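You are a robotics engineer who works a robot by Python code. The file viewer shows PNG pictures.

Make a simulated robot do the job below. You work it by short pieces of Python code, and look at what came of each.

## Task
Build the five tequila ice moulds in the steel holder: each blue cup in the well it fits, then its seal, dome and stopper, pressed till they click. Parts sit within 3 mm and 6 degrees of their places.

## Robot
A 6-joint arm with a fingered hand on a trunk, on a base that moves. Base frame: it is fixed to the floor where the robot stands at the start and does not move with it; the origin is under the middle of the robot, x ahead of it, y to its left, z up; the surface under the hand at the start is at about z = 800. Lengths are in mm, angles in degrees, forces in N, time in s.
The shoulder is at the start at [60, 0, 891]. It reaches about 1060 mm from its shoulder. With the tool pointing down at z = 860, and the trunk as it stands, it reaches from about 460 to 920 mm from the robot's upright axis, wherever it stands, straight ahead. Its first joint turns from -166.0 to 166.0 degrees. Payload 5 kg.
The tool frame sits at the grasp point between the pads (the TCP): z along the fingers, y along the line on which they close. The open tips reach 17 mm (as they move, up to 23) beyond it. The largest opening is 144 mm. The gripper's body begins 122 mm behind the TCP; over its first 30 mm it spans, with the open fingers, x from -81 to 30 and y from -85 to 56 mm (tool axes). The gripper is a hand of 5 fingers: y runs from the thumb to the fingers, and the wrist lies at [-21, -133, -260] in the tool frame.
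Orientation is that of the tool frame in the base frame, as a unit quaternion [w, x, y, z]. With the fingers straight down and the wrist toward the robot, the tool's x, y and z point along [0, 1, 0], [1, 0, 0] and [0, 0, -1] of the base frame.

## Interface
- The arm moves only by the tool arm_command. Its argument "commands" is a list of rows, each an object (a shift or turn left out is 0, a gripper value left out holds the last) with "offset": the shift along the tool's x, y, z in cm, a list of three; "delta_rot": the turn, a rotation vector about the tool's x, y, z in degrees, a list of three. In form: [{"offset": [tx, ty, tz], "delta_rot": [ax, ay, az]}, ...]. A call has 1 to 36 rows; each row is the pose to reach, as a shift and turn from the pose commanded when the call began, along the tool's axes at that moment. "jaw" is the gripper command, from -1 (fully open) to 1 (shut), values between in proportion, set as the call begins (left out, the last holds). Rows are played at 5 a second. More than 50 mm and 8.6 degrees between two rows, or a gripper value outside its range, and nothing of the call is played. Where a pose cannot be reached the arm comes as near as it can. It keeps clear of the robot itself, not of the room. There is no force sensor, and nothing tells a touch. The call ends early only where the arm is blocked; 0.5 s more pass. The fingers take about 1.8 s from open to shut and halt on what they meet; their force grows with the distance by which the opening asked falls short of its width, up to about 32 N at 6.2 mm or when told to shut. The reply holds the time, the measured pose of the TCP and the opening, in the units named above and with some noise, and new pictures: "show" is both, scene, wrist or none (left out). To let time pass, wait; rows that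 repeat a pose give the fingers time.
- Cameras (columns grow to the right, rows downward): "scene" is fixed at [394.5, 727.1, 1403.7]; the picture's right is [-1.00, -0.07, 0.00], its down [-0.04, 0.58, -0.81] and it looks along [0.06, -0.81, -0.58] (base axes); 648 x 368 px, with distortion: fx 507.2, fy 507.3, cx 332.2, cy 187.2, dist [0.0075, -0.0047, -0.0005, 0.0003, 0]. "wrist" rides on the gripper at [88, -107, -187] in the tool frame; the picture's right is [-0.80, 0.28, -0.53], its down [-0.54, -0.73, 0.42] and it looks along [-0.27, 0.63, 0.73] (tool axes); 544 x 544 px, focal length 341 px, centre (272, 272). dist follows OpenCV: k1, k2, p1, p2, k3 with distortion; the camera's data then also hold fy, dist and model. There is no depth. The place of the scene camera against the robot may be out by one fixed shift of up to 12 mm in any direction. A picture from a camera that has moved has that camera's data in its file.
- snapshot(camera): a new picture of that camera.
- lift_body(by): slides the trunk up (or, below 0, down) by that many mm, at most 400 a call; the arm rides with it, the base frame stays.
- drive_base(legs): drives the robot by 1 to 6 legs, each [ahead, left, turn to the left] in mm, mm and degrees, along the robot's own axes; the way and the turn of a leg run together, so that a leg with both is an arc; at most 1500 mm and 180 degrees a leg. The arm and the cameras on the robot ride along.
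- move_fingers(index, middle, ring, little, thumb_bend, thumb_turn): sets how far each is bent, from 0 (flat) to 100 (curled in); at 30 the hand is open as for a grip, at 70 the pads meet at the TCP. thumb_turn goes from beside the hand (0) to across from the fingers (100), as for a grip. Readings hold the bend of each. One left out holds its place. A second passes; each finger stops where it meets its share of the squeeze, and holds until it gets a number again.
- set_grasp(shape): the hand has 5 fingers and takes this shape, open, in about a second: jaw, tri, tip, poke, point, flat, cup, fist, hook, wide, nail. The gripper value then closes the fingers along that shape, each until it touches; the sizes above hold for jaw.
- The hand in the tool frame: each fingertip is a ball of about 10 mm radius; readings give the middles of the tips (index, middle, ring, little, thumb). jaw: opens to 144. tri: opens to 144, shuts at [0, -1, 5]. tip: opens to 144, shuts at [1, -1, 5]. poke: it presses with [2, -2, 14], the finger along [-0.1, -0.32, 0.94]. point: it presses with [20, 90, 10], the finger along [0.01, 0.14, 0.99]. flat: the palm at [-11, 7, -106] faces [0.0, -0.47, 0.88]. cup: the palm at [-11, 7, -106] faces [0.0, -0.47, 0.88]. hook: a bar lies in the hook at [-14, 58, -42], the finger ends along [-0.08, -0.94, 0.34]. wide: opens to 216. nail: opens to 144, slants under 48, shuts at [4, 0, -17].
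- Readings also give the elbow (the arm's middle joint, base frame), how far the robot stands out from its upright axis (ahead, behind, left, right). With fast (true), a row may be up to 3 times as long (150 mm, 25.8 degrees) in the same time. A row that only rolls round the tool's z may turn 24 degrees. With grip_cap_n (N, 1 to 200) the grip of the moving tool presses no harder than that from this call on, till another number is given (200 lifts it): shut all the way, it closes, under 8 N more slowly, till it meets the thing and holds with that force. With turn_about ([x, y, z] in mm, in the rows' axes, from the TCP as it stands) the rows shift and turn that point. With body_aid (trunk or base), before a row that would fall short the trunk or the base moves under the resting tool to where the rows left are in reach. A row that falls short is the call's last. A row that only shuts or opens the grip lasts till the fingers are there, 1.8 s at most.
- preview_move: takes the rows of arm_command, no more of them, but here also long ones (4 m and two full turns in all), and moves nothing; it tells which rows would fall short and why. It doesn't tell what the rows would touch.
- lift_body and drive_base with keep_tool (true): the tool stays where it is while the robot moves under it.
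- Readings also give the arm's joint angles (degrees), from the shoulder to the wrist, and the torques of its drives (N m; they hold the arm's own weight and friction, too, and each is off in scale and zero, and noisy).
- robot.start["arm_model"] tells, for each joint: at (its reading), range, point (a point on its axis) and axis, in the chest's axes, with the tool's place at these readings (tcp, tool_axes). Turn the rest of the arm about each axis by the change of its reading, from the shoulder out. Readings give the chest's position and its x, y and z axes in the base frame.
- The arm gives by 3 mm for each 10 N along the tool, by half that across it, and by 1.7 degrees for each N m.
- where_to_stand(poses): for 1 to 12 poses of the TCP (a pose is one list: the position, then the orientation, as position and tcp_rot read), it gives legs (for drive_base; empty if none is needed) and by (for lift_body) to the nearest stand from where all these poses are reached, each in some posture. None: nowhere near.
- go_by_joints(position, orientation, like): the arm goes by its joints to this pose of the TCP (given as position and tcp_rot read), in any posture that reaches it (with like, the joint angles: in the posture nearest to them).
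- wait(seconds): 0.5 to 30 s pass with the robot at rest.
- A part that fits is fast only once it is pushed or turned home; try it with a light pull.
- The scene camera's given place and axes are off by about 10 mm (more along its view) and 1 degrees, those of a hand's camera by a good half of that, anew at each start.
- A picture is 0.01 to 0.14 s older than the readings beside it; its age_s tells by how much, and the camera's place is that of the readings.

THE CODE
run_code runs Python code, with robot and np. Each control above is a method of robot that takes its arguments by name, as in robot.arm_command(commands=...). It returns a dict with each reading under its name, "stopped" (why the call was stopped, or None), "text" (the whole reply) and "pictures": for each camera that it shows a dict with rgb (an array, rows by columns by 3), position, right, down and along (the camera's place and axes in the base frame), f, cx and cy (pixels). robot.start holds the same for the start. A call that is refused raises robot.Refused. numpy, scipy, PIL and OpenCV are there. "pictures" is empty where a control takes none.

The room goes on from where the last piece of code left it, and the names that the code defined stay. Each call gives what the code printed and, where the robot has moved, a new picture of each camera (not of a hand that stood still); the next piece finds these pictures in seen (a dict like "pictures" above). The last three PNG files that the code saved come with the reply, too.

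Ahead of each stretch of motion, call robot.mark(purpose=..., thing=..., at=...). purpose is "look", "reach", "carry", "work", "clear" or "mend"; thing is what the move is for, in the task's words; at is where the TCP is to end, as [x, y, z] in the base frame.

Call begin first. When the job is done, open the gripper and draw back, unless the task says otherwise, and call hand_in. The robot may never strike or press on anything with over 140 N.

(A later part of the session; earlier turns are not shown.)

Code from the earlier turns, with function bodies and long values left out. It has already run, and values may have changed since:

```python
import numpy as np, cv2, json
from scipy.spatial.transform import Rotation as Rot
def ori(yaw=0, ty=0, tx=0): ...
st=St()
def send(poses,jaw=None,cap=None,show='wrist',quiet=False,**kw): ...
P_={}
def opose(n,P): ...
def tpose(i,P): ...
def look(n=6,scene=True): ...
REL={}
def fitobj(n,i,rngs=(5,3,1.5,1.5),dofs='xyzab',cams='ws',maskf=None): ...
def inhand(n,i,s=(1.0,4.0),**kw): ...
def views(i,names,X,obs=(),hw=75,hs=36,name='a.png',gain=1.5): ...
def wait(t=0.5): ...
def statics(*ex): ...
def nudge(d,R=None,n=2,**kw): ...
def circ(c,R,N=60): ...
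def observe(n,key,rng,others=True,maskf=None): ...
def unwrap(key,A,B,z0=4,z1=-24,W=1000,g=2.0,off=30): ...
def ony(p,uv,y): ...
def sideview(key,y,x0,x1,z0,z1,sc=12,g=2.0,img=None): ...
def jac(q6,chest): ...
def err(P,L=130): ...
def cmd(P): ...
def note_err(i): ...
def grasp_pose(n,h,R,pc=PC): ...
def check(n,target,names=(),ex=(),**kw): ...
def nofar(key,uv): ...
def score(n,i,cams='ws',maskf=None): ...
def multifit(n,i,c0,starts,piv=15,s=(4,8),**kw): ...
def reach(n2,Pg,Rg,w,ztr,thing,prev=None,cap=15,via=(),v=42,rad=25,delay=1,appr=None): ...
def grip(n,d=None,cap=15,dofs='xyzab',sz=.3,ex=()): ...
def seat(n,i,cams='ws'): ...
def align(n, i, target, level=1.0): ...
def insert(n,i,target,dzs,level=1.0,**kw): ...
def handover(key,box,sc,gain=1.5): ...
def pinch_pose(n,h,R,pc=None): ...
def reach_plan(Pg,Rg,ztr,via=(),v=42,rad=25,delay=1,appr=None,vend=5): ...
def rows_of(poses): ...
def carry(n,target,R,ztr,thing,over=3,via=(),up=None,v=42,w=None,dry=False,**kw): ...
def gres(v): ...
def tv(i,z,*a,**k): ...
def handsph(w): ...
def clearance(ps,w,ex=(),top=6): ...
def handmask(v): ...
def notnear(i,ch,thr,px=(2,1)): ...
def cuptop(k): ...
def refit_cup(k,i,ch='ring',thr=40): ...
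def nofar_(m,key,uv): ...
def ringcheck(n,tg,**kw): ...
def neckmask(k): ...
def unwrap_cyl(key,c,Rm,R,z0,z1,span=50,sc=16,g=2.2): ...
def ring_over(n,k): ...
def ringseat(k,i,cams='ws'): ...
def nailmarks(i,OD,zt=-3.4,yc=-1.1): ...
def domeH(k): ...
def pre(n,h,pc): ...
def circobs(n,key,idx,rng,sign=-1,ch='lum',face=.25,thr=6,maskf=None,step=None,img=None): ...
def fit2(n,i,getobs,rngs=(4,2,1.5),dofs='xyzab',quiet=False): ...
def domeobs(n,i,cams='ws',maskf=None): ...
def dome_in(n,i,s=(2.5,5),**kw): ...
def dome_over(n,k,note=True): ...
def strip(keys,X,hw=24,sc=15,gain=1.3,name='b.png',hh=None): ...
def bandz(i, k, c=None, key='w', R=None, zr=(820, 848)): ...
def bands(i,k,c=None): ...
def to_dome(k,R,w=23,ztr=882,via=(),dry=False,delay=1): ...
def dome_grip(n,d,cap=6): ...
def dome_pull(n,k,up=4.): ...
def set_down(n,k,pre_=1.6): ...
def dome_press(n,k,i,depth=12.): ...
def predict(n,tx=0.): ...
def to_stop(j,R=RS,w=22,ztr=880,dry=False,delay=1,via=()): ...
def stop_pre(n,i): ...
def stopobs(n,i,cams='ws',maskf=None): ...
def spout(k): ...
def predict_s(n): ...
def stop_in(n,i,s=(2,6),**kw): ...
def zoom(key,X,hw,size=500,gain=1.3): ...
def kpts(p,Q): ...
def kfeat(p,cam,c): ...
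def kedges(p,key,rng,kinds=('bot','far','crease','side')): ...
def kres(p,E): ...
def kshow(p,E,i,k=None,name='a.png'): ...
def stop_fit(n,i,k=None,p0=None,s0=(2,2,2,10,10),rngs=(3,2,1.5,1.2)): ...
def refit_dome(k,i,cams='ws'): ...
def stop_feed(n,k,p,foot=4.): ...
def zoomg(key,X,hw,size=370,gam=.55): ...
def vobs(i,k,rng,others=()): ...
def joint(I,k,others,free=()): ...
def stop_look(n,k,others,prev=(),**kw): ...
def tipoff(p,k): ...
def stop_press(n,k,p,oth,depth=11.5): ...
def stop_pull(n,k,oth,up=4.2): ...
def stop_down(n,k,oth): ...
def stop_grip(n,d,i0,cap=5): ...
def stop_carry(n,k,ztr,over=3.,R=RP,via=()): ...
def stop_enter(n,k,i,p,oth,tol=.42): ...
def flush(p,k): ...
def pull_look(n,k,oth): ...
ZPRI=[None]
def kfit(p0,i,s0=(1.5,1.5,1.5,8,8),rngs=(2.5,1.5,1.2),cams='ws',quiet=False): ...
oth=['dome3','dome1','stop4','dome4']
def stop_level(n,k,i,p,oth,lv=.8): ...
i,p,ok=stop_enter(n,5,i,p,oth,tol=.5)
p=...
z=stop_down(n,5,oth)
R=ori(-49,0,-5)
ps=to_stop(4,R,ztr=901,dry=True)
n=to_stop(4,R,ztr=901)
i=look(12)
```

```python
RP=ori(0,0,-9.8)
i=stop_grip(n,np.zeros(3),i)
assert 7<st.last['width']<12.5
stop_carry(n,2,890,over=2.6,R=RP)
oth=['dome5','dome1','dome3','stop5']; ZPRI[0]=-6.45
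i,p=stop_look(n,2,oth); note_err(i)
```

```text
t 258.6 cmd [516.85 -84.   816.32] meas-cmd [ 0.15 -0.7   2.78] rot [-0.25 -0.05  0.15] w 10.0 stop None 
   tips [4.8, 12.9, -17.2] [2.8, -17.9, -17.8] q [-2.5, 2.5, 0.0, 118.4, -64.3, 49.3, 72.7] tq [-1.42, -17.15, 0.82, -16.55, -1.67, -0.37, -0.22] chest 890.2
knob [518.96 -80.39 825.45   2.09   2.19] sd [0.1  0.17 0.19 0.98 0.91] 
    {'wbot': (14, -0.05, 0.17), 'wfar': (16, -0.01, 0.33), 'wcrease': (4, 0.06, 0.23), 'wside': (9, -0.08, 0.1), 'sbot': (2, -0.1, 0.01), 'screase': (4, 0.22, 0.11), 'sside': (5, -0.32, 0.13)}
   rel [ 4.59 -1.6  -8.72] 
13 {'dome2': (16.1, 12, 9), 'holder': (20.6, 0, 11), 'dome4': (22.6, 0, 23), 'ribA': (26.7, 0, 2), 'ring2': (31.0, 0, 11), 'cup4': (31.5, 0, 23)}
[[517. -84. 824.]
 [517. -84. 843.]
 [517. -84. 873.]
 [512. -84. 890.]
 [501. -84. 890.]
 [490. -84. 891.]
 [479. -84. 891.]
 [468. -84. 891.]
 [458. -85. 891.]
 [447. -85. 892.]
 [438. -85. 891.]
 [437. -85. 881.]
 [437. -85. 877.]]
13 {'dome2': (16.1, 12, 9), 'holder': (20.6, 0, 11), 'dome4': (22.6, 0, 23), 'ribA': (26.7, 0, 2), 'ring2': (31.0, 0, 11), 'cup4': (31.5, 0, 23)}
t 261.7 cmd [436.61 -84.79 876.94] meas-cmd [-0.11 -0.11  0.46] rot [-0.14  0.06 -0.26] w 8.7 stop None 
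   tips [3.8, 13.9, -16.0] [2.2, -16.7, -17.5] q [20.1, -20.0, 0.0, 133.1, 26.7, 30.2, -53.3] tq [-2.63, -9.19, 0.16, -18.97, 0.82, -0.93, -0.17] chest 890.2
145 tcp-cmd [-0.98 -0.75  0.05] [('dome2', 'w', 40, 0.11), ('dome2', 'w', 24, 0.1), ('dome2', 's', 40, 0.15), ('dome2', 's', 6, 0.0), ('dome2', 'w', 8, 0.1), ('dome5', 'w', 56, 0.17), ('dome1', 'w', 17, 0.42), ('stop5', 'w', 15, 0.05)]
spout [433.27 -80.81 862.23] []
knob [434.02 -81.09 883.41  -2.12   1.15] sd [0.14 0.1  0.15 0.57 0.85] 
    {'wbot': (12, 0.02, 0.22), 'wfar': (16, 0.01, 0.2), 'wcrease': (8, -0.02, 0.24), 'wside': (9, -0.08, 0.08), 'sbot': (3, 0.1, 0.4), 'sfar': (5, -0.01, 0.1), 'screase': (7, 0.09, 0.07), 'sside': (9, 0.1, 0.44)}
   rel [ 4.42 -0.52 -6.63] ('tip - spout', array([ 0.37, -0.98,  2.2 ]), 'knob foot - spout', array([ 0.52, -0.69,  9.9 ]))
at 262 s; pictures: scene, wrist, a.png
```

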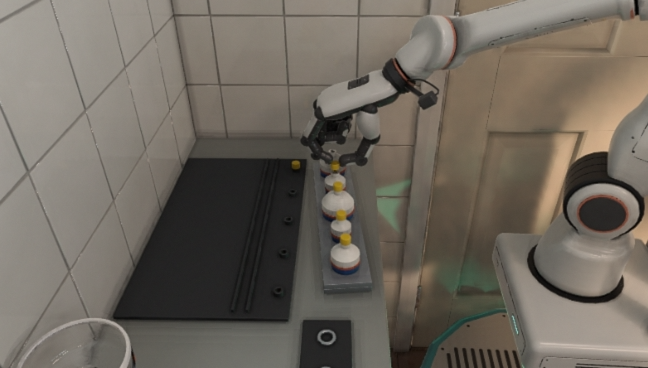

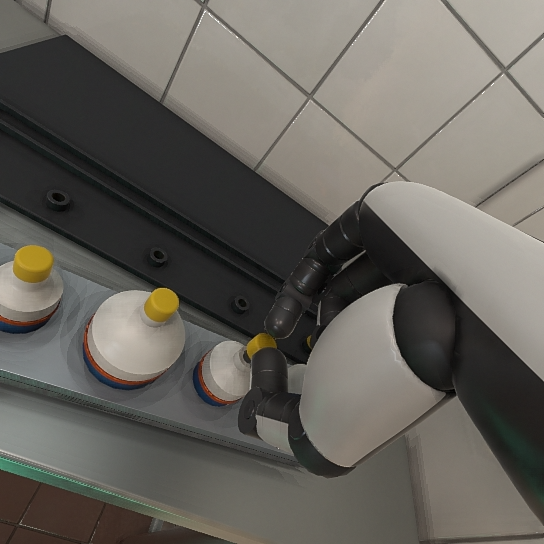

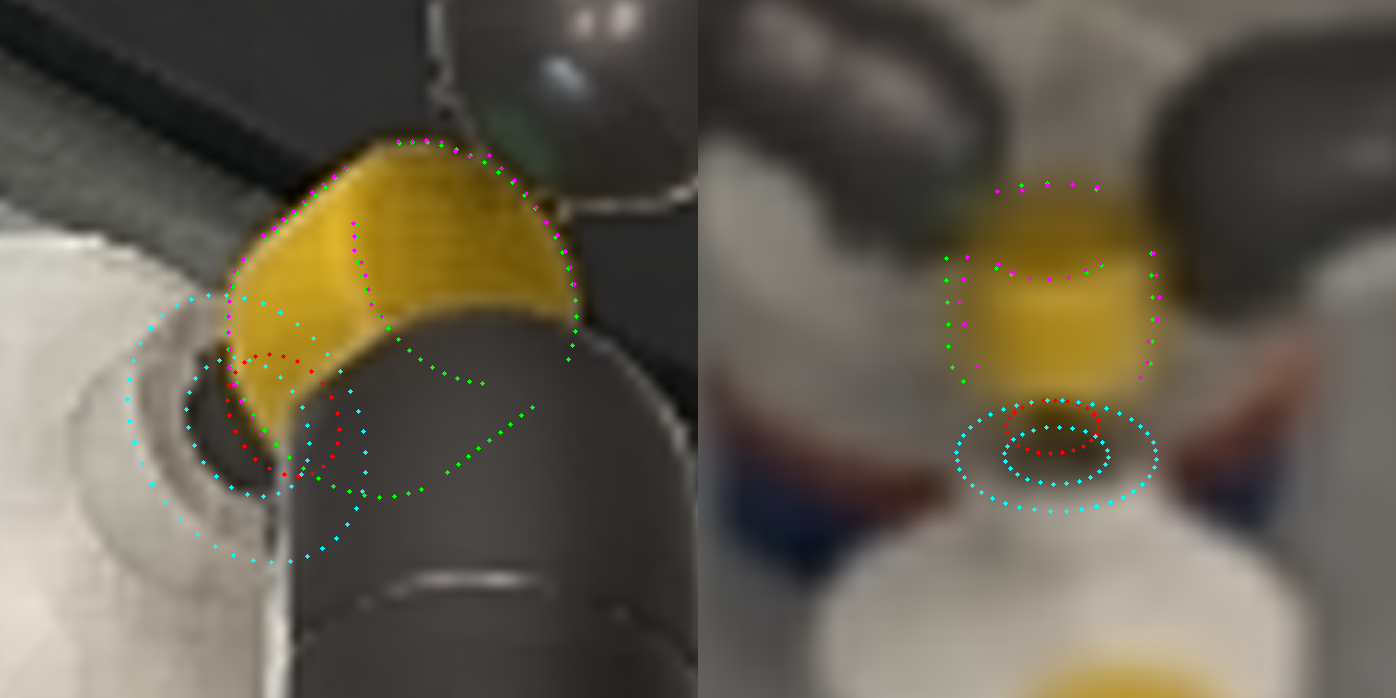

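```python
def stop_enter(n,k,i,p,oth,tol=.55):
    for t in range(3):
        d=tipoff(p,k)
        if np.hypot(d[0],d[1])<tol and d[2]<3.5: break
        if t==2: print('not centred'); return i,p,False
        P=st.P+[-d[0]*.9,-d[1]*.9,min(0,1.15-d[2])]; robot.mark(purpose='carry',thing='stopper %s'%n[-1],at=[float(x) for x in P])
        send([(np.r_[P[:2],(P[2]+st.P[2])/2],st.R),(P,st.R)],quiet=True); i,p=stop_look(n,k,oth,prev=[i])
    ax=kpts(p,np.array([[0,0,-1.]]))[0]-p[:3]; P0=st.P-[d[0]*.7,d[1]*.7,0]; P=P0+[ax[0]*2.5,ax[1]*2.5,-d[2]-3.4]
    robot.mark(purpose='carry',thing='stopper %s'%n[-1],at=[float(x) for x in P])
    send([(P0+[0,0,-d[2]-.6],st.R),(P,st.R)]); i,p=stop_look(n,k,oth)
    return i,p,(tipoff(p,k)[2]<-2 and tpose(i,P_)[0][2]-st.P[2]<1.6)
i,p,ok=stop_enter(n,2,i,p,oth); print(ok)
if ok:
    ZPRI[0]=None
    i,p=stop_press(n,2,p,oth)
    if flush(p,2): i,p=stop_pull(n,2,oth,up=4.3)
```

```text
145 tcp-cmd [-0.95 -0.76  0.06] [('dome2', 'w', 40, 0.11), ('dome2', 'w', 24, 0.1), ('dome2', 's', 40, 0.14), ('dome2', 's', 6, 0.0), ('dome2', 'w', 8, 0.1), ('dome5', 'w', 56, 0.18), ('dome1', 'w', 17, 0.4), ('stop5', 'w', 15, 0.06)]
146 tcp-cmd [-0.33 -1.37  0.7 ] [('dome2', 'w', 35, 0.08), ('dome2', 'w', 23, 0.11), ('dome2', 's', 40, 0.14), ('dome2', 's', 6, 0.0), ('dome2', 'w', 11, 0.09), ('dome5', 'w', 52, 0.1), ('dome1', 'w', 17, 0.35), ('stop5', 'w', 15, 0.08)]
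spout [433.32 -80.83 862.22] []
knob [434.6  -81.09 883.1   -1.32   1.47] sd [0.15 0.1  0.15 0.51 0.84] 
    {'wbot': (12, 0.07, 0.22), 'wfar': (15, 0.01, 0.26), 'wcrease': (8, 0.01, 0.07), 'wside': (9, -0.21, 0.11), 'sbot': (4, 0.4, 0.38), 'sfar': (5, -0.09, 0.29), 'screase': (7, 0.0, 0.07), 'sside': (9, -0.19, 0.49)}
   rel [ 4.17 -0.25 -6.66] ('tip - spout', array([ 0.8 , -0.7 ,  1.89]), 'knob foot - spout', array([ 1.  , -0.52,  9.6 ]))
146 tcp-cmd [-0.28 -1.38  0.65] [('dome2', 'w', 35, 0.1), ('dome2', 'w', 23, 0.1), ('dome2', 's', 40, 0.13), ('dome2', 's', 6, 0.0), ('dome2', 'w', 11, 0.1), ('dome5', 'w', 52, 0.1), ('dome1', 'w', 17, 0.3), ('stop5', 'w', 15, 0.08)]
147 tcp-cmd [-0.46 -1.85  0.35] [('dome2', 'w', 28, 0.11), ('dome2', 'w', 23, 0.1), ('dome2', 's', 40, 0.12), ('dome2', 's', 6, 0.0), ('dome5', 'w', 57, 0.16), ('dome1', 'w', 22, 0.15)]
spout [433.33 -80.82 862.23] []
knob [433.74 -81.01 882.02  -1.02   0.91] sd [0.15 0.1  0.16 0.51 0.85] 
    {'wbot': (12, 0.09, 0.21), 'wfar': (16, 0.05, 0.37), 'wcrease': (8, 0.06, 0.08), 'wside': (9, -0.11, 0.12), 'sbot': (2, 0.05, 0.05), 'sfar': (5, -0.4, 0.25), 'screase': (6, 0.21, 0.06), 'sside': (7, -0.2, 0.43)}
   rel [ 4.11 -0.27 -6.67] ('tip - spout', array([ 0.1 , -0.54,  0.8 ]), 'knob foot - spout', array([ 0.22, -0.4 ,  8.51]))
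t 263.5 cmd [435.45 -82.95 870.95] meas-cmd [ 0.35 -2.45  1.45] rot [ 0.02  0.23 -0.24] w 8.8 stop None 
   tips [3.8, 13.9, -16.0] [2.2, -16.7, -17.5] q [20.0, -19.9, 0.0, 133.9, 27.8, 29.4, -54.0] tq [-1.98, -9.53, 0.3, -18.65, 0.99, -0.98, -0.3] chest 890.2
148 tcp-cmd [-0.75 -1.6  -0.18] [('dome2', 'w', 27, 0.15), ('dome2', 'w', 22, 0.1), ('dome2', 's', 33, 0.09), ('dome2', 's', 6, 0.15), ('dome5', 'w', 59, 0.18), ('dome1', 'w', 23, 0.18)]
spout [432.84 -80.6  862.27] []
knob [433.36 -80.45 877.31  -1.17   1.04] sd [0.16 0.1  0.16 0.52 0.87] 
    {'wbot': (12, 0.07, 0.32), 'wfar': (16, 0.06, 0.31), 'wcrease': (8, 0.03, 0.08), 'wside': (9, -0.07, 0.13), 'sbot': (2, -0.1, 0.39), 'sfar': (5, -0.38, 0.35), 'screase': (6, 0.61, 0.13), 'sside': (5, -0.6, 0.06)}
   rel [ 4.1  -0.24 -6.67] ('tip - spout', array([ 0.18, -0.24, -3.96]), 'knob foot - spout', array([ 0.32, -0.08,  3.75]))
True
t 264.6 cmd [434.44 -82.4  855.7 ] meas-cmd [ 2.16 -2.4  10.9 ] rot [-0.22 -0.5  -0.26] w 10.4 stop None 
   tips [4.7, 14.5, -15.7] [2.2, -16.7, -17.5] q [20.0, -19.5, 0.0, 134.7, 30.4, 27.8, -55.9] tq [-2.63, -0.85, 0.66, -8.12, -0.39, 0.54, -0.54] chest 890.4
149 tcp-cmd [ 1.23 -2.4   9.86] [('dome2', 'w', 27, 0.08), ('dome2', 'w', 21, 0.1), ('dome2', 's', 32, 0.13), ('dome2', 's', 6, 0.15), ('dome5', 'w', 56, 0.23), ('dome1', 'w', 17, 0.05)]
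spout [433.07 -80.39 862.24] []
knob [433.65 -80.21 873.99  -1.59   2.25] sd [0.25 0.16 0.29 0.59 0.88] 
    {'wbot': (12, 0.21, 0.09), 'wfar': (17, 0.08, 0.19), 'wcrease': (8, -0.01, 0.39), 'wside': (9, -0.2, 0.07), 'sbot': (3, -0.38, 0.12), 'sfar': (5, 0.21, 0.2), 'screase': (7, 0.2, 0.12), 'sside': (9, 0.03, 0.33)}
   rel [ 4.56 -0.52 -8.66] ('tip - spout', array([-0.17, -0.35, -7.24]), 'knob foot - spout', array([ 0.14, -0.13,  0.47]))
t 265.6 cmd [434.93 -83.1  871.5 ] meas-cmd [ 0.27 -1.    1.1 ] rot [ 0.01  0.23 -0.08] w 8.3 stop None 
   tips [4.3, 12.8, -15.8] [2.2, -16.7, -17.5] q [20.0, -19.9, 0.0, 133.8, 27.6, 29.4, -53.8] tq [-1.98, -10.2, 0.62, -19.26, 0.95, -0.86, -0.18] chest 890.0
view 150 tcp [434.84 -84.21 871.47] -cmd [-0.09 -1.12 -0.03] rot [-0.04  0.21 -0.05] ['dome5', 'dome1'] med 0.2
dome2 at [433.2  -80.03 836.3 ] tilt [-1.15 -0.93] sd [0.25 0.25 0.3  0.88 0.55] [('w', 26, 0.01, 0.07), ('w', 21, 0.01, 0.09), ('s', 33, 0.04, 0.08), ('s', 7, -0.01, 0.11)]
dome rose 3.7543114057018556
150  | w: seal/cup edge 830.1 dome edge 835.7 gap 5.6 | s: seal/cup edge 831.6 dome edge 847.0 gap 15.4
knob [432.46 -78.93 878.24  -2.79  -0.51] sd [0.26 0.16 0.32 0.53 0.87] 
    {'wbot': (13, 0.19, 0.13), 'wfar': (16, 0.11, 0.33), 'wcrease': (8, -0.01, 0.14), 'wside': (9, -0.11, 0.14), 'sbot': (2, -0.6, 0.0), 'sfar': (5, 0.21, 0.12), 'screase': (7, 0.09, 0.12), 'sside': (7, -0.1, 0.4)}
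   rel [ 5.28 -1.23 -7.08] ('tip - spout', array([-0.09, -0.42, -6.74]), 'knob foot - spout', array([-0.16, -0.05,  0.97]))
at 266 s; pictures: scene, wrist, a.png, b.png
```

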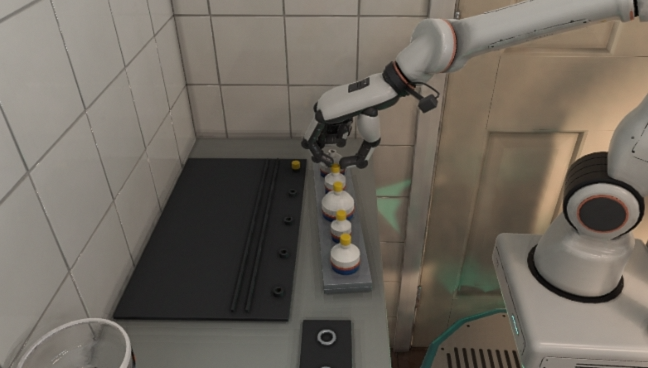

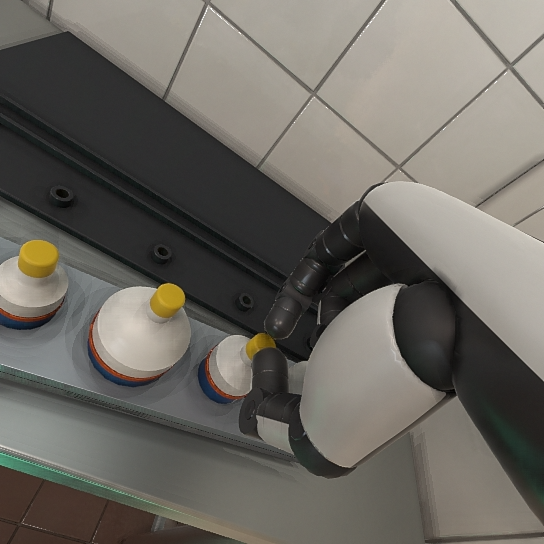

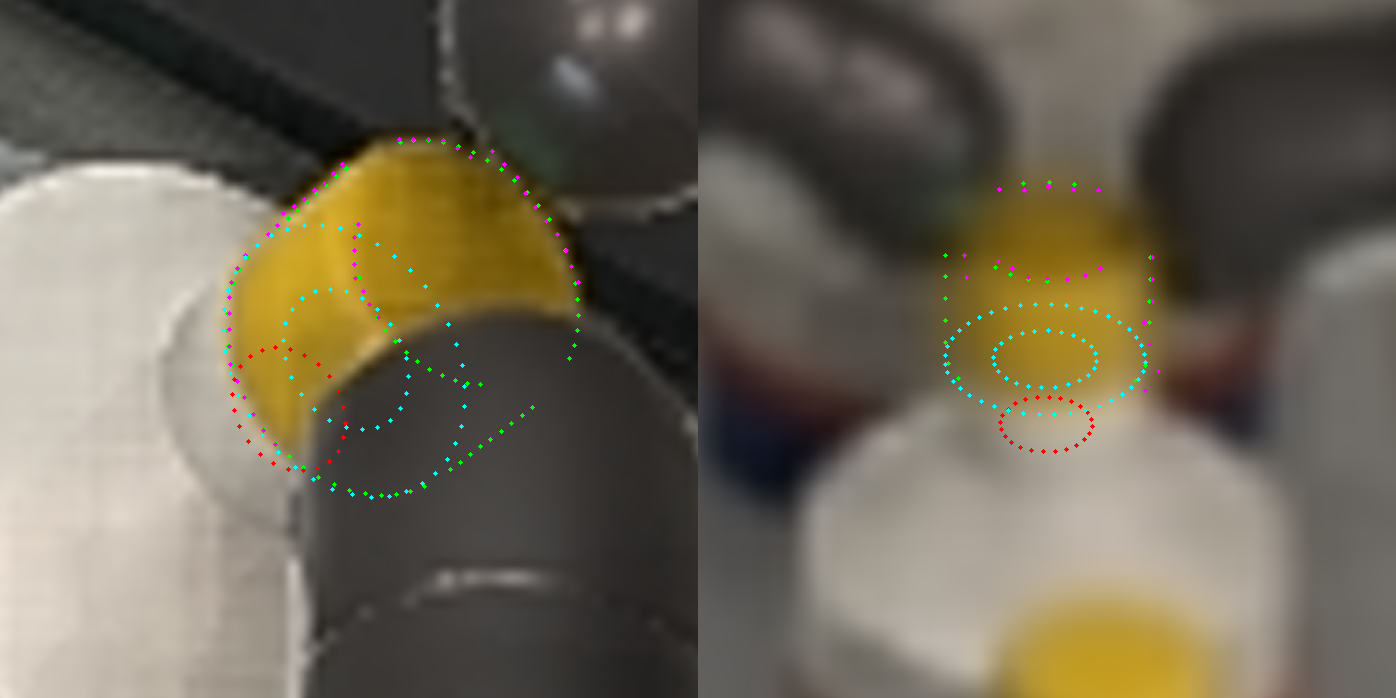

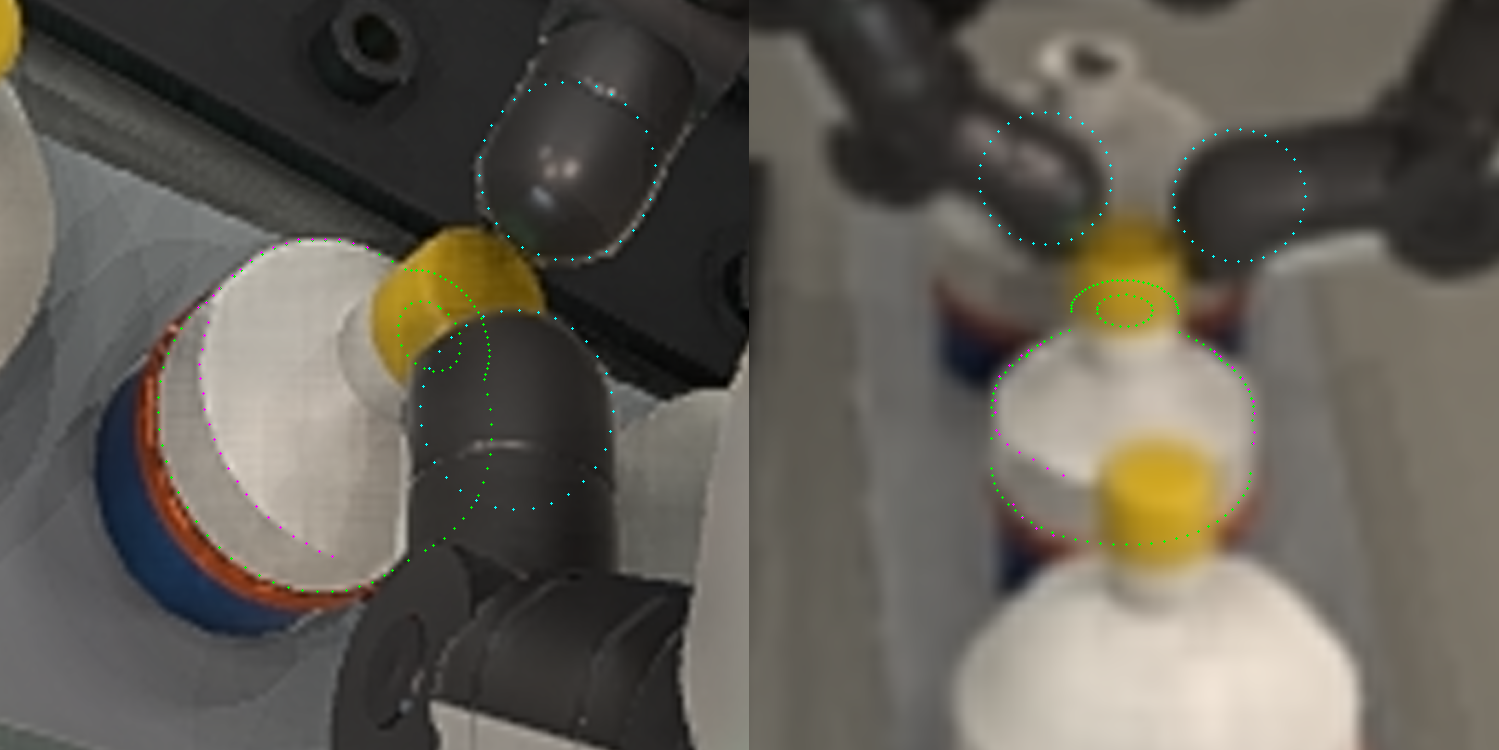

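```python
z=stop_down(n,2,oth); print(z); assert abs(z-832.7)<1.1
NS=np.array([4.0,-1.5,-3.4])
R=ori(-62,0,-5)
ps=to_stop(5,R,ztr=893,dry=True); print(np.array([p for p,_ in ps]).round(0))
n=to_stop(5,R,ztr=893)
i=look(12); d=stop_pre(n,i); views(i,[n],opose(n,P_)[0]-[0,0,6],hw=50,hs=24,gain=1.6)
```

```text
t 266.4 cmd [434.93 -83.1  866.45] meas-cmd [-0.23 -1.5   2.75] rot [-0.07  0.14 -0.09] w 7.6 stop None 
   tips [3.0, 13.7, -15.1] [2.2, -16.7, -17.5] q [19.9, -19.8, 0.0, 134.2, 28.4, 28.8, -54.4] tq [-2.15, -8.92, 0.67, -16.6, 0.64, -0.52, -0.33] chest 890.3
view 151 tcp [434.8  -84.28 867.87] -cmd [-0.13 -1.18  1.42] rot [-0.12  0.12 -0.1 ] ['dome5', 'dome1'] med 0.24
dome2 at [432.76 -79.88 832.85] tilt [-0.86 -0.17] sd [0.27 0.28 0.33 0.96 0.55] [('w', 26, 0.04, 0.09), ('w', 22, -0.0, 0.1), ('s', 31, 0.11, 0.11)]
832.8544022340819
16 {'holder': (13.0, 12, 11), 'stop4': (19.7, 1, 9), 'dome4': (20.5, 12, 11), 'ring4': (20.8, 12, 11), 'cup4': (21.8, 12, 11), 'ribA': (23.6, 12, 2)}
[[ 435.  -83.  866.]
 [ 435.  -83.  874.]
 [ 436.  -84.  890.]
 [ 443.  -91.  893.]
 [ 452. -101.  893.]
 [ 461. -110.  893.]
 [ 470. -120.  893.]
 [ 480. -129.  893.]
 [ 489. -139.  893.]
 [ 498. -149.  893.]
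 [ 508. -158.  893.]
 [ 517. -167.  892.]
 [ 520. -171.  866.]
 [ 520. -171.  837.]
 [ 520. -171.  821.]
 [ 520. -171.  816.]]
16 {'holder': (13.0, 12, 11), 'stop4': (19.7, 1, 9), 'dome4': (20.5, 12, 11), 'ring4': (20.8, 12, 11), 'cup4': (21.8, 12, 11), 'ribA': (23.6, 12, 2)}
t 271.2 cmd [ 519.67 -170.58  816.07] meas-cmd [ 0.83 -0.92  0.43] rot [0.13 0.1  0.15] w 23.1 stop None 
   tips [4.1, 22.8, -14.8] [3.3, -23.1, -18.2] q [5.6, 7.3, 0.0, 112.8, -64.6, 53.6, 73.9] tq [-1.73, -20.55, 0.41, -17.38, -1.87, -0.19, -0.23] chest 890.2
view 152 tcp [ 520.74 -171.81  816.76] -cmd [ 1.07 -1.23  0.69] rot [0.14 0.04 0.15] ['stop5'] med 0.04
shift wanted [-1.67 -0.29 -0.36] tool [-1.61 -0.56  0.31]
at 271 s; pictures: scene, wrist, a.png
```

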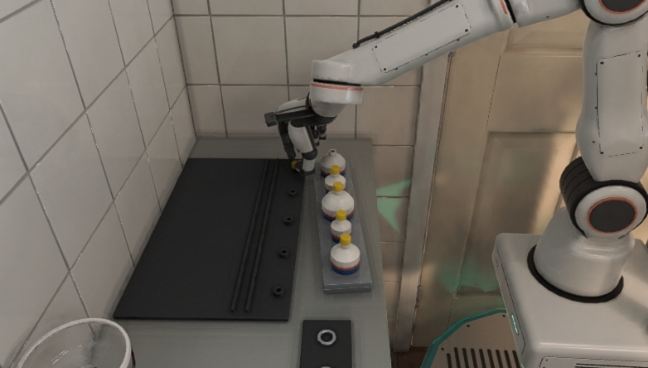

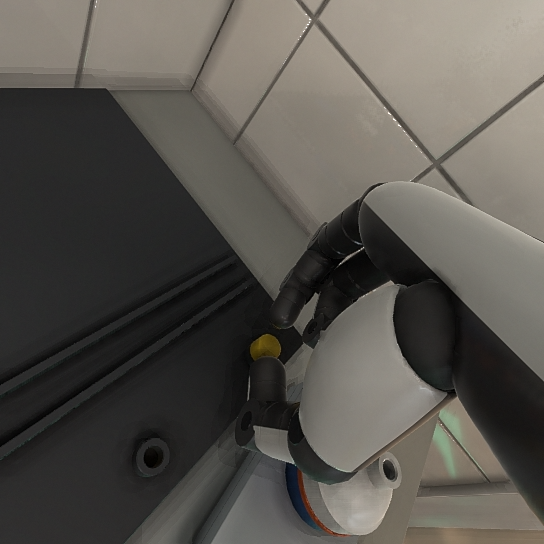

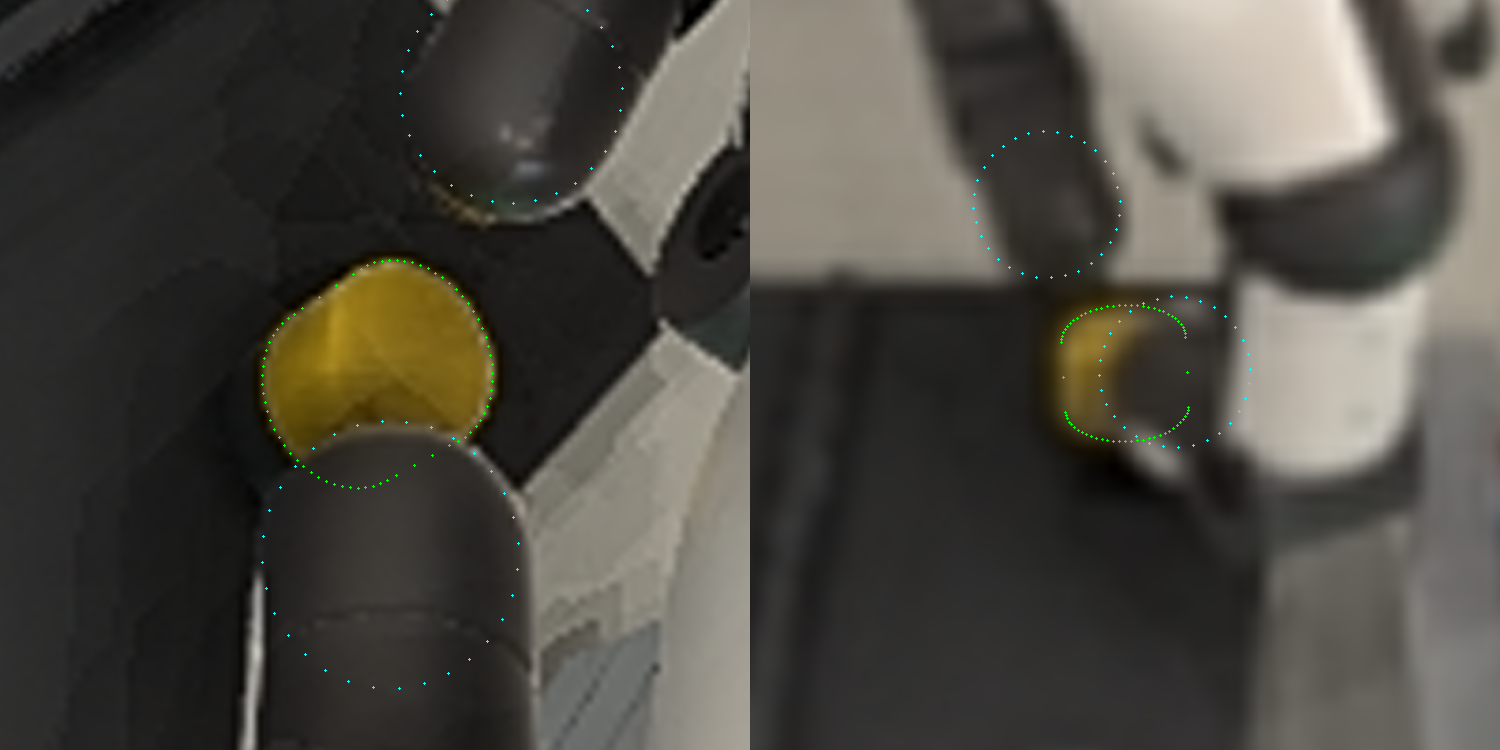

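```python
i=stop_grip(n,d*.9,i)
assert 7<st.last['width']<12.5 and 2.8<REL[n][0][0]<6
RP=ori(0,-1.5,-10.3)
print(Rot.from_matrix(RP@ori(0,0,-10.3).T).as_rotvec()*57.3)
RP=ori(0,0,-10.3)
stop_carry(n,4,895,over=2.4,R=RP)
oth=['dome2','dome5']; ZPRI[0]=-6.45
i,p=stop_look(n,4,oth); note_err(i)
```

```text
t 272.8 cmd [ 518.17 -170.84  815.75] meas-cmd [-1.47 -1.16  0.45] rot [0.13 0.1  0.15] w 11.9 stop None 
   tips [4.1, 14.9, -15.7] [2.8, -18.3, -18.8] q [5.7, 7.0, 0.0, 113.2, -64.7, 53.5, 74.1] tq [-1.84, -19.0, 0.64, -16.67, -1.79, -0.16, -0.31] chest 890.2
view 153 tcp [ 517.91 -172.03  816.78] -cmd [-0.26 -1.19  1.04] rot [0.09 0.06 0.14] ['stop5'] med 0.1
knob [ 521.8  -168.54  825.49   -0.4     0.86] sd [0.09 0.17 0.19 0.98 0.76] 
    {'wbot': (15, -0.11, 0.1), 'wfar': (14, -0.19, 0.44), 'wcrease': (6, -0.08, 0.26), 'wside': (9, 0.0, 0.08), 'sbot': (2, -0.35, 0.05), 'sfar': (2, 0.2, 0.0), 'sside': (5, -0.4, 0.04)}
   rel [ 5.08 -0.49 -8.78] 
[-1.5  0.  -0. ]
15 {'dome4': (15.8, 14, 9), 'holder': (19.0, 0, 11), 'ring4': (21.2, 0, 11), 'cup4': (23.1, 0, 11), 'ribA': (31.3, 0, 2), 'ribB': (47.2, 0, 2)}
[[ 518. -171.  823.]
 [ 518. -171.  843.]
 [ 518. -171.  873.]
 [ 515. -170.  894.]
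 [ 508. -168.  895.]
 [ 500. -166.  896.]
 [ 492. -164.  896.]
 [ 484. -162.  896.]
 [ 477. -160.  897.]
 [ 469. -158.  897.]
 [ 461. -156.  897.]
 [ 453. -154.  898.]
 [ 447. -152.  897.]
 [ 446. -152.  887.]
 [ 446. -152.  883.]]
15 {'dome4': (15.8, 14, 9), 'holder': (19.0, 0, 11), 'ring4': (21.2, 0, 11), 'cup4': (23.1, 0, 11), 'ribA': (31.3, 0, 2), 'ribB': (47.2, 0, 2)}
t 276.2 cmd [ 445.88 -152.2   882.79] meas-cmd [-1.78  0.2  -0.09] rot [-0.09 -0.    0.07] w 8.5 stop None 
   tips [3.7, 14.0, -15.9] [3.3, -15.5, -17.8] q [30.4, -14.2, 0.0, 127.7, 35.9, 36.7, -72.1] tq [-2.07, -12.81, 0.89, -18.8, 1.48, -0.37, -0.36] chest 890.2
154 tcp-cmd [-1.21 -0.52 -0.31] [('dome4', 'w', 32, 0.1), ('dome4', 'w', 30, 0.1), ('dome4', 's', 45, 0.12), ('dome4', 's', 9, 0.1), ('dome2', 'w', 44, 0.22), ('dome5', 'w', 34, 0.09)]
spout [ 442.5  -147.99  868.42] []
knob [ 442.36 -146.41  888.73    1.33   -4.92] sd [0.15 0.09 0.16 0.48 0.78] 
    {'wbot': (15, 0.08, 0.13), 'wfar': (13, 0.1, 0.13), 'wcrease': (9, -0.0, 0.06), 'wside': (9, -0.11, 0.06), 'sbot': (3, 0.8, 0.12), 'sfar': (4, -0.1, 0.04), 'screase': (7, 0.6, 0.07), 'sside': (10, 0.54, 0.17)}
   rel [ 6.32 -1.15 -6.57] ('tip - spout', array([1.49, 2.02, 1.38]), 'knob foot - spout', array([0.83, 1.84, 9.06]))
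at 276 s; pictures: scene, wrist, a.png
```

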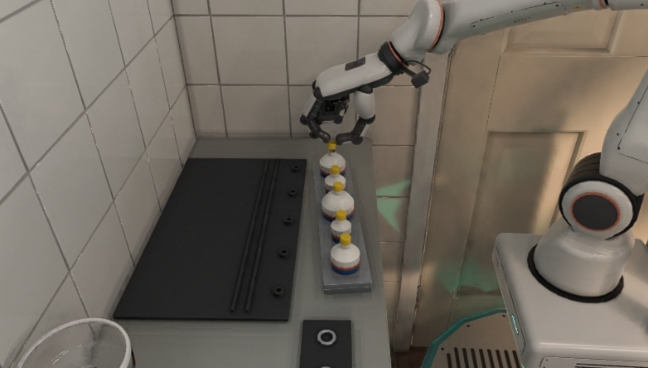

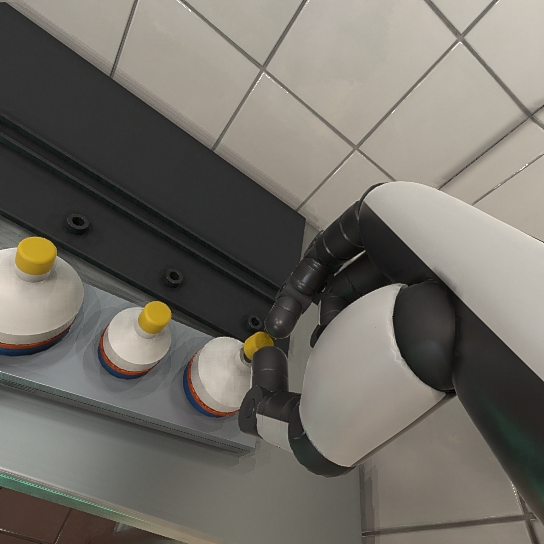

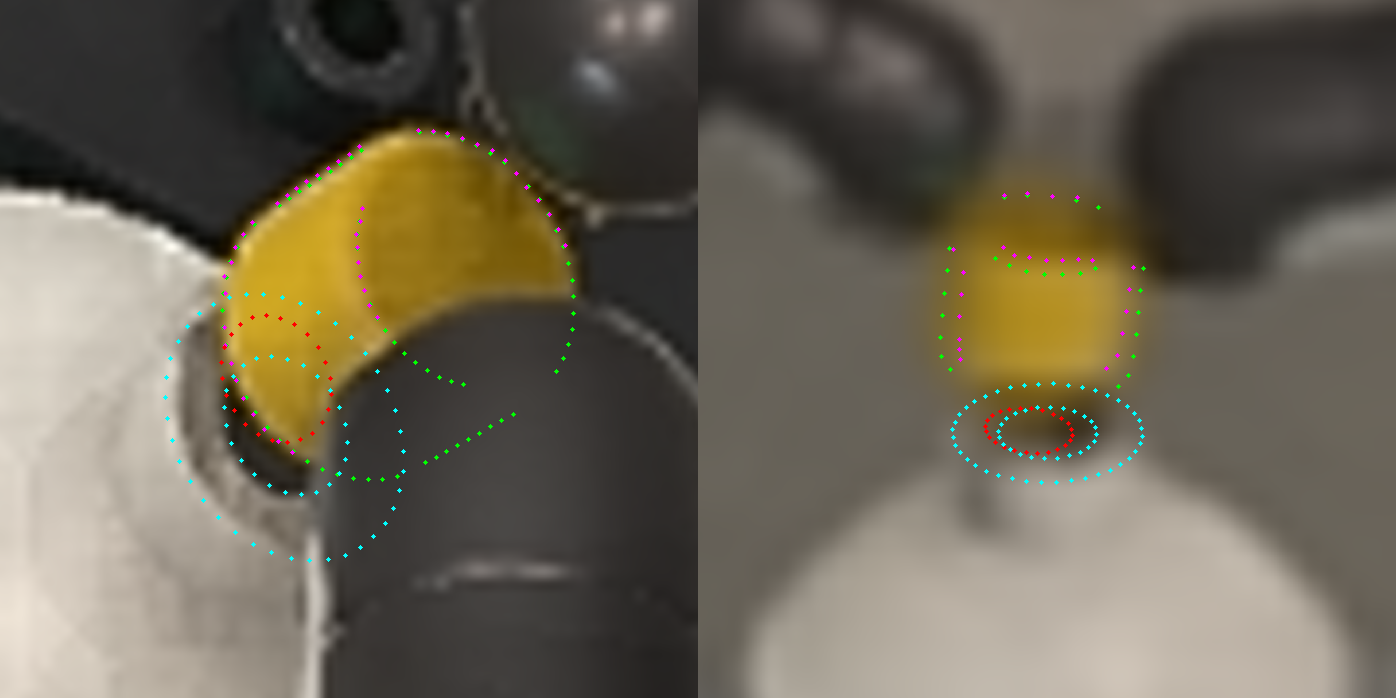

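```python
ZPRI[0]=None; p=stop_fit(n,i,4,p0=p,rngs=(1.5,1.2)); zf=REL[n][0][2]
ZPRI[0]=(zf-6.5)/2; p=stop_fit(n,i,4,p0=p,rngs=(1.5,1.2))
i,p=stop_level(n,4,i,p,oth)
zp=ZPRI[0]; ZPRI[0]=None; stop_fit(n,i,4,p0=p,rngs=(1.5,1.2)); zf2=REL[n][0][2]
ZPRI[0]=(zf+zf2-6.5)/3; p=stop_fit(n,i,4,p0=p,rngs=(1.5,1.2)); print(zf,zf2,ZPRI)
```

```text
knob [ 442.02 -146.2   889.17    1.2    -4.68] sd [0.26 0.15 0.31 0.48 0.79] 
    {'wbot': (15, 0.17, 0.14), 'wfar': (13, 0.11, 0.11), 'wcrease': (9, -0.01, 0.06), 'wside': (9, -0.11, 0.06), 'sbot': (3, 0.62, 0.15), 'sfar': (4, 0.09, 0.04), 'screase': (7, 0.43, 0.08), 'sside': (10, 0.52, 0.2)}
   rel [ 6.52 -1.4  -7.07] ('tip - spout', array([1.08, 2.18, 1.82]), 'knob foot - spout', array([0.45, 2.02, 9.5 ]))
knob [ 442.15 -146.29  888.98    1.36   -4.92] sd [0.14 0.09 0.15 0.48 0.79] 
    {'wbot': (15, 0.1, 0.13), 'wfar': (13, 0.1, 0.12), 'wcrease': (9, -0.01, 0.06), 'wside': (9, -0.1, 0.05), 'sbot': (3, 0.7, 0.13), 'sfar': (4, 0.0, 0.07), 'screase': (7, 0.49, 0.06), 'sside': (10, 0.5, 0.16)}
   rel [ 6.43 -1.31 -6.85] ('tip - spout', array([1.28, 2.15, 1.63]), 'knob foot - spout', array([0.62, 1.96, 9.31]))
154 tcp-cmd [-1.15 -0.51 -0.28] [('dome4', 'w', 32, 0.1), ('dome4', 'w', 30, 0.1), ('dome4', 's', 45, 0.11), ('dome4', 's', 10, 0.05), ('dome2', 'w', 46, 0.21), ('dome5', 'w', 34, 0.07)]
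155 tcp-cmd [-0.53 -1.38  0.56] [('dome4', 'w', 34, 0.12), ('dome4', 'w', 28, 0.1), ('dome4', 's', 45, 0.1), ('dome4', 's', 10, 0.05), ('dome4', 'w', 6, 0.15), ('dome2', 'w', 44, 0.1), ('dome5', 'w', 29, 0.08)]
spout [ 442.57 -147.99  868.45] []
knob [ 442.95 -148.94  889.8    -0.06   -0.97] sd [0.13 0.09 0.16 0.49 0.81] 
    {'wbot': (16, 0.1, 0.18), 'wfar': (13, 0.1, 0.17), 'wcrease': (9, 0.0, 0.1), 'wside': (9, -0.1, 0.05), 'sbot': (4, 0.45, 0.08), 'sfar': (5, 0.2, 0.34), 'screase': (7, 0.3, 0.17), 'sside': (10, -0.0, 0.18)}
   rel [ 6.4  -1.26 -6.73] ('tip - spout', array([ 0.71, -0.97,  2.35]), 'knob foot - spout', array([ 0.57, -0.96, 10.06]))
knob [ 443.08 -149.02  889.62   -0.02   -0.96] sd [0.23 0.15 0.31 0.49 0.81] 
    {'wbot': (16, 0.09, 0.19), 'wfar': (13, 0.1, 0.18), 'wcrease': (9, -0.01, 0.1), 'wside': (9, -0.1, 0.05), 'sbot': (4, 0.45, 0.11), 'sfar': (5, 0.2, 0.37), 'screase': (7, 0.4, 0.18), 'sside': (10, 0.01, 0.15)}
   rel [ 6.33 -1.15 -6.54] ('tip - spout', array([ 0.83, -1.03,  2.18]), 'knob foot - spout', array([ 0.7 , -1.03,  9.89]))
knob [ 442.99 -148.97  889.74   -0.02   -0.98] sd [0.14 0.09 0.16 0.49 0.81] 
    {'wbot': (16, 0.1, 0.19), 'wfar': (13, 0.1, 0.18), 'wcrease': (9, -0.0, 0.1), 'wside': (9, -0.11, 0.05), 'sbot': (4, 0.45, 0.08), 'sfar': (5, 0.2, 0.33), 'screase': (7, 0.3, 0.18), 'sside': (10, 0.0, 0.17)}
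   rel [ 6.37 -1.23 -6.67] ('tip - spout', array([ 0.75, -0.99,  2.3 ]), 'knob foot - spout', array([ 0.62, -0.98, 10.01]))
-7.066094175439235 -6.539609825177159 [np.float64(-6.701901333538799)]
at 277 s; pictures: scene, wrist, a.png
```

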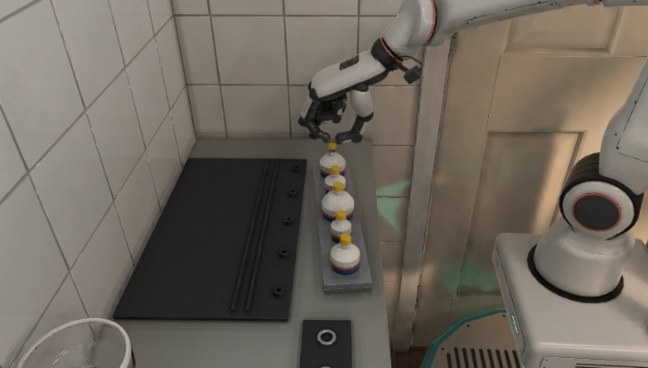

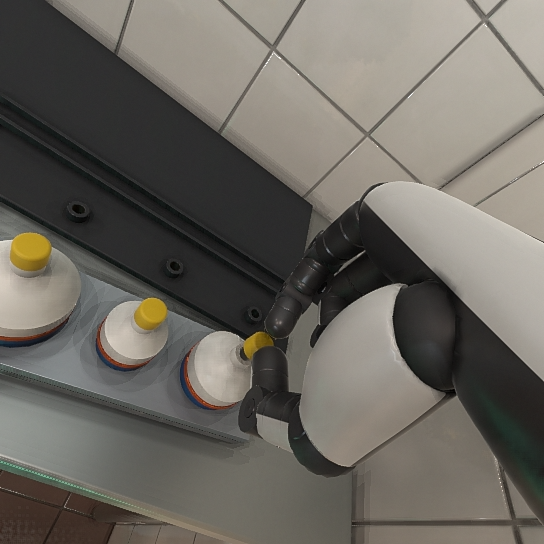

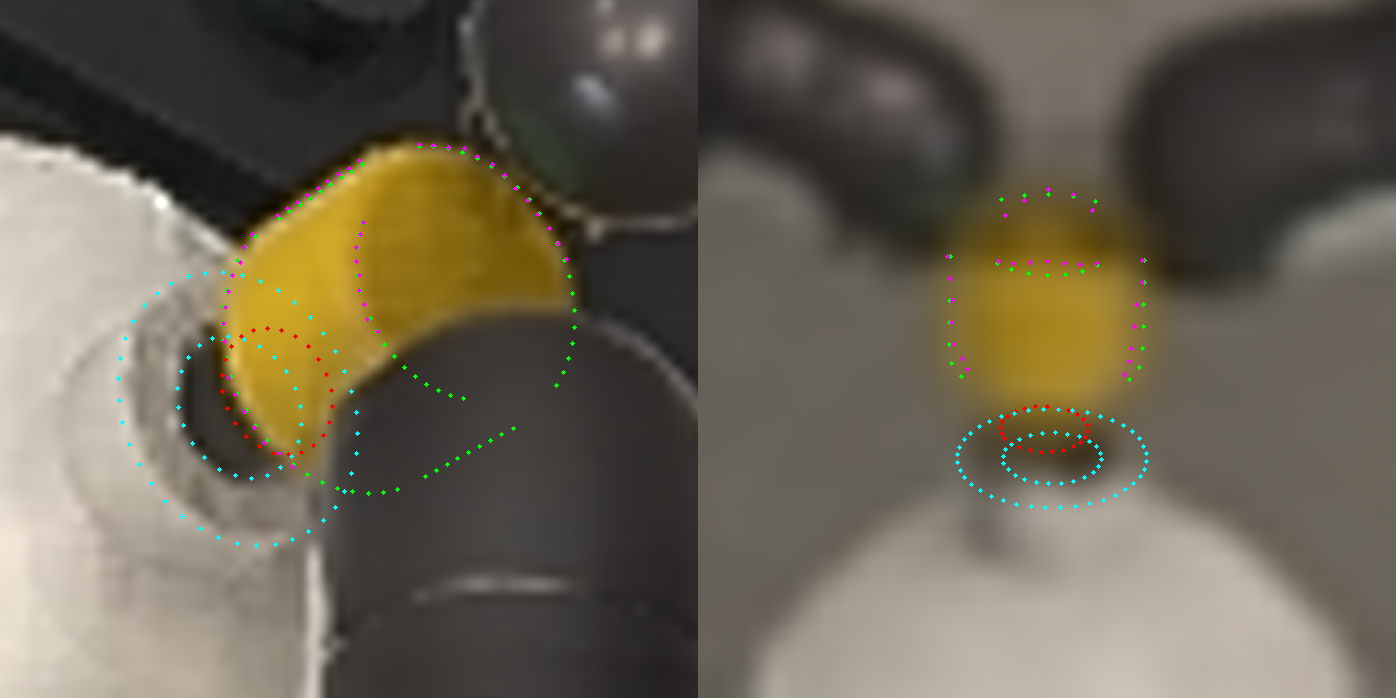

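```python
i,p,ok=stop_enter(n,4,i,p,oth); print(ok)
if ok:
    ZPRI[0]=None
    i,p=stop_press(n,4,p,oth)
    if flush(p,4): i,p=stop_pull(n,4,oth,up=4.3)
```

```text
155 tcp-cmd [-0.53 -1.38  0.59] [('dome4', 'w', 34, 0.12), ('dome4', 'w', 28, 0.1), ('dome4', 's', 45, 0.11), ('dome4', 's', 10, 0.05), ('dome4', 'w', 6, 0.15), ('dome2', 'w', 44, 0.1), ('dome5', 'w', 29, 0.08)]
156 tcp-cmd [-1.11 -1.3   0.29] [('dome4', 'w', 31, 0.07), ('dome4', 'w', 27, 0.1), ('dome4', 's', 45, 0.1), ('dome4', 's', 10, 0.1), ('dome2', 'w', 47, 0.18), ('dome5', 'w', 31, 0.1)]
spout [ 442.58 -148.01  868.45] []
knob [ 441.73 -148.01  888.3    -0.29   -0.92] sd [0.14 0.09 0.17 0.51 0.82] 
    {'wbot': (16, 0.2, 0.31), 'wfar': (13, 0.08, 0.19), 'wcrease': (9, 0.02, 0.07), 'wside': (9, -0.2, 0.04), 'sbot': (3, 0.49, 0.21), 'sfar': (5, 0.4, 0.25), 'screase': (7, 0.29, 0.14), 'sside': (6, 0.49, 0.27)}
   rel [ 6.37 -1.23 -6.65] ('tip - spout', array([-0.55, -0.09,  0.85]), 'knob foot - spout', array([-0.68, -0.05,  8.56]))
156 tcp-cmd [-1.18 -1.31  0.27] [('dome4', 'w', 31, 0.08), ('dome4', 'w', 27, 0.09), ('dome4', 's', 45, 0.1), ('dome4', 's', 10, 0.1), ('dome2', 'w', 47, 0.16), ('dome5', 'w', 31, 0.1)]
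157 tcp-cmd [-1.44 -1.45  0.19] [('dome4', 'w', 31, 0.08), ('dome4', 'w', 26, 0.09), ('dome4', 's', 43, 0.09), ('dome4', 's', 10, 0.1), ('dome2', 'w', 51, 0.18), ('dome5', 'w', 28, 0.15)]
spout [ 442.5  -148.02  868.44] []
knob [ 441.88 -148.07  888.19    0.2    -0.94] sd [0.14 0.09 0.16 0.49 0.82] 
    {'wbot': (15, 0.1, 0.33), 'wfar': (13, 0.1, 0.16), 'wcrease': (9, -0.0, 0.1), 'wside': (9, -0.17, 0.06), 'sbot': (3, 0.7, 0.12), 'sfar': (5, 0.39, 0.35), 'screase': (7, 0.2, 0.12), 'sside': (7, 0.6, 0.24)}
   rel [ 6.38 -1.24 -6.65] ('tip - spout', array([-0.31,  0.02,  0.76]), 'knob foot - spout', array([-0.44, -0.01,  8.47]))
t 279.1 cmd [ 445.54 -153.15  877.52] meas-cmd [ 0.96 -1.25  0.88] rot [-0.22  0.2   0.05] w 8.5 stop None 
   tips [3.7, 14.0, -15.9] [3.3, -15.5, -17.8] q [28.5, -12.4, 0.0, 125.0, 25.9, 37.8, -63.4] tq [-2.5, -13.6, 0.36, -18.92, 1.16, -0.65, -0.22] chest 890.2
158 tcp-cmd [-1.01 -1.32 -0.02] [('dome4', 'w', 31, 0.05), ('dome4', 'w', 29, 0.1), ('dome4', 's', 41, 0.1), ('dome4', 's', 11, 0.1), ('dome2', 'w', 51, 0.12), ('dome5', 'w', 28, 0.14)]
spout [ 442.53 -148.02  868.42] []
knob [ 442.61 -147.96  883.77    0.94   -1.49] sd [0.14 0.09 0.16 0.54 0.84] 
    {'wbot': (14, 0.14, 0.34), 'wfar': (13, 0.1, 0.15), 'wcrease': (9, -0.01, 0.08), 'wside': (9, -0.04, 0.27), 'sbot': (3, 0.47, 0.13), 'sfar': (4, 0.41, 0.16), 'screase': (7, 0.01, 0.12), 'sside': (10, 0.32, 0.28)}
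   rel [ 6.36 -1.21 -6.58] ('tip - spout', array([ 0.57,  0.37, -3.65]), 'knob foot - spout', array([0.37, 0.24, 4.06]))
True
t 280.5 cmd [ 444.97 -152.51  861.97] meas-cmd [ 0.63 -1.49 10.23] rot [-0.13 -0.36  0.06] w 11.7 stop None 
   tips [4.8, 13.7, -17.3] [2.1, -17.0, -18.9] q [28.6, -12.1, 0.0, 125.9, 28.1, 36.5, -64.9] tq [-1.28, -3.55, 0.65, -9.31, -0.47, 0.06, -0.6] chest 891.1
159 tcp-cmd [-0.11 -1.84  9.56] [('dome4', 'w', 30, 0.05), ('dome4', 'w', 28, 0.12), ('dome4', 's', 40, 0.11), ('dome4', 's', 10, 0.1), ('dome2', 'w', 47, 0.2), ('dome5', 'w', 31, 0.09)]
spout [ 442.68 -148.05  868.42] []
knob [ 443.24 -148.26  879.79   -1.1     1.14] sd [0.23 0.15 0.3  0.51 0.72] 
    {'wbot': (16, 0.13, 0.09), 'wfar': (17, 0.15, 0.26), 'wcrease': (10, -0.0, 0.14), 'wside': (9, -0.21, 0.27), 'sbot': (4, 0.36, 0.21), 'sfar': (5, -0.22, 0.36), 'screase': (7, 0.22, 0.21), 'sside': (9, -0.2, 0.37)}
   rel [ 5.9  -0.63 -8.53] ('tip - spout', array([ 0.18, -0.58, -7.63]), 'knob foot - spout', array([ 0.33, -0.43,  0.08]))
t 281.3 cmd [ 445.46 -153.21  877.77] meas-cmd [ 0.34 -0.99  0.53] rot [-0.3   0.12  0.05] w 7.7 stop None 
   tips [4.0, 14.2, -15.6] [3.2, -15.8, -18.9] q [28.5, -12.4, 0.0, 125.0, 25.7, 37.9, -63.2] tq [-2.16, -13.27, 0.22, -19.1, 1.15, -0.58, -0.18] chest 889.9
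view 160 tcp [ 444.54 -154.04  878.01] -cmd [-0.93 -0.83  0.24] rot [-0.18  0.14  0.02] ['dome2', 'dome5'] med 0.19
dome4 at [ 442.98 -147.87  835.06] tilt [-1.47  0.77] sd [0.2  0.22 0.29 0.72 0.42] [('w', 31, 0.01, 0.16), ('w', 28, -0.05, 0.1), ('s', 37, -0.01, 0.08), ('s', 11, -0.1, 0.2)]
dome rose 2.51194107880724
160  | w: seal/cup edge 828.4 dome edge 834.6 gap 6.2 | s: seal/cup edge 830.0 dome edge 846.9 gap 16.9
knob [ 443.74 -146.69  882.81   -2.86    1.36] sd [0.21 0.14 0.29 0.51 0.71] 
    {'wbot': (17, 0.1, 0.08), 'wfar': (13, 0.1, 0.25), 'wcrease': (10, 0.0, 0.11), 'wside': (9, -0.1, 0.13), 'sbot': (4, 0.45, 0.12), 'sfar': (5, 0.1, 0.36), 'screase': (7, 0.2, 0.09), 'sside': (10, 0.05, 0.17)}
   rel [ 7.24 -0.25 -5.02] ('tip - spout', array([-0.17, -0.69, -7.09]), 'knob foot - spout', array([ 0.01, -0.31,  0.61]))
at 282 s; pictures: scene, wrist, a.png, b.png
```

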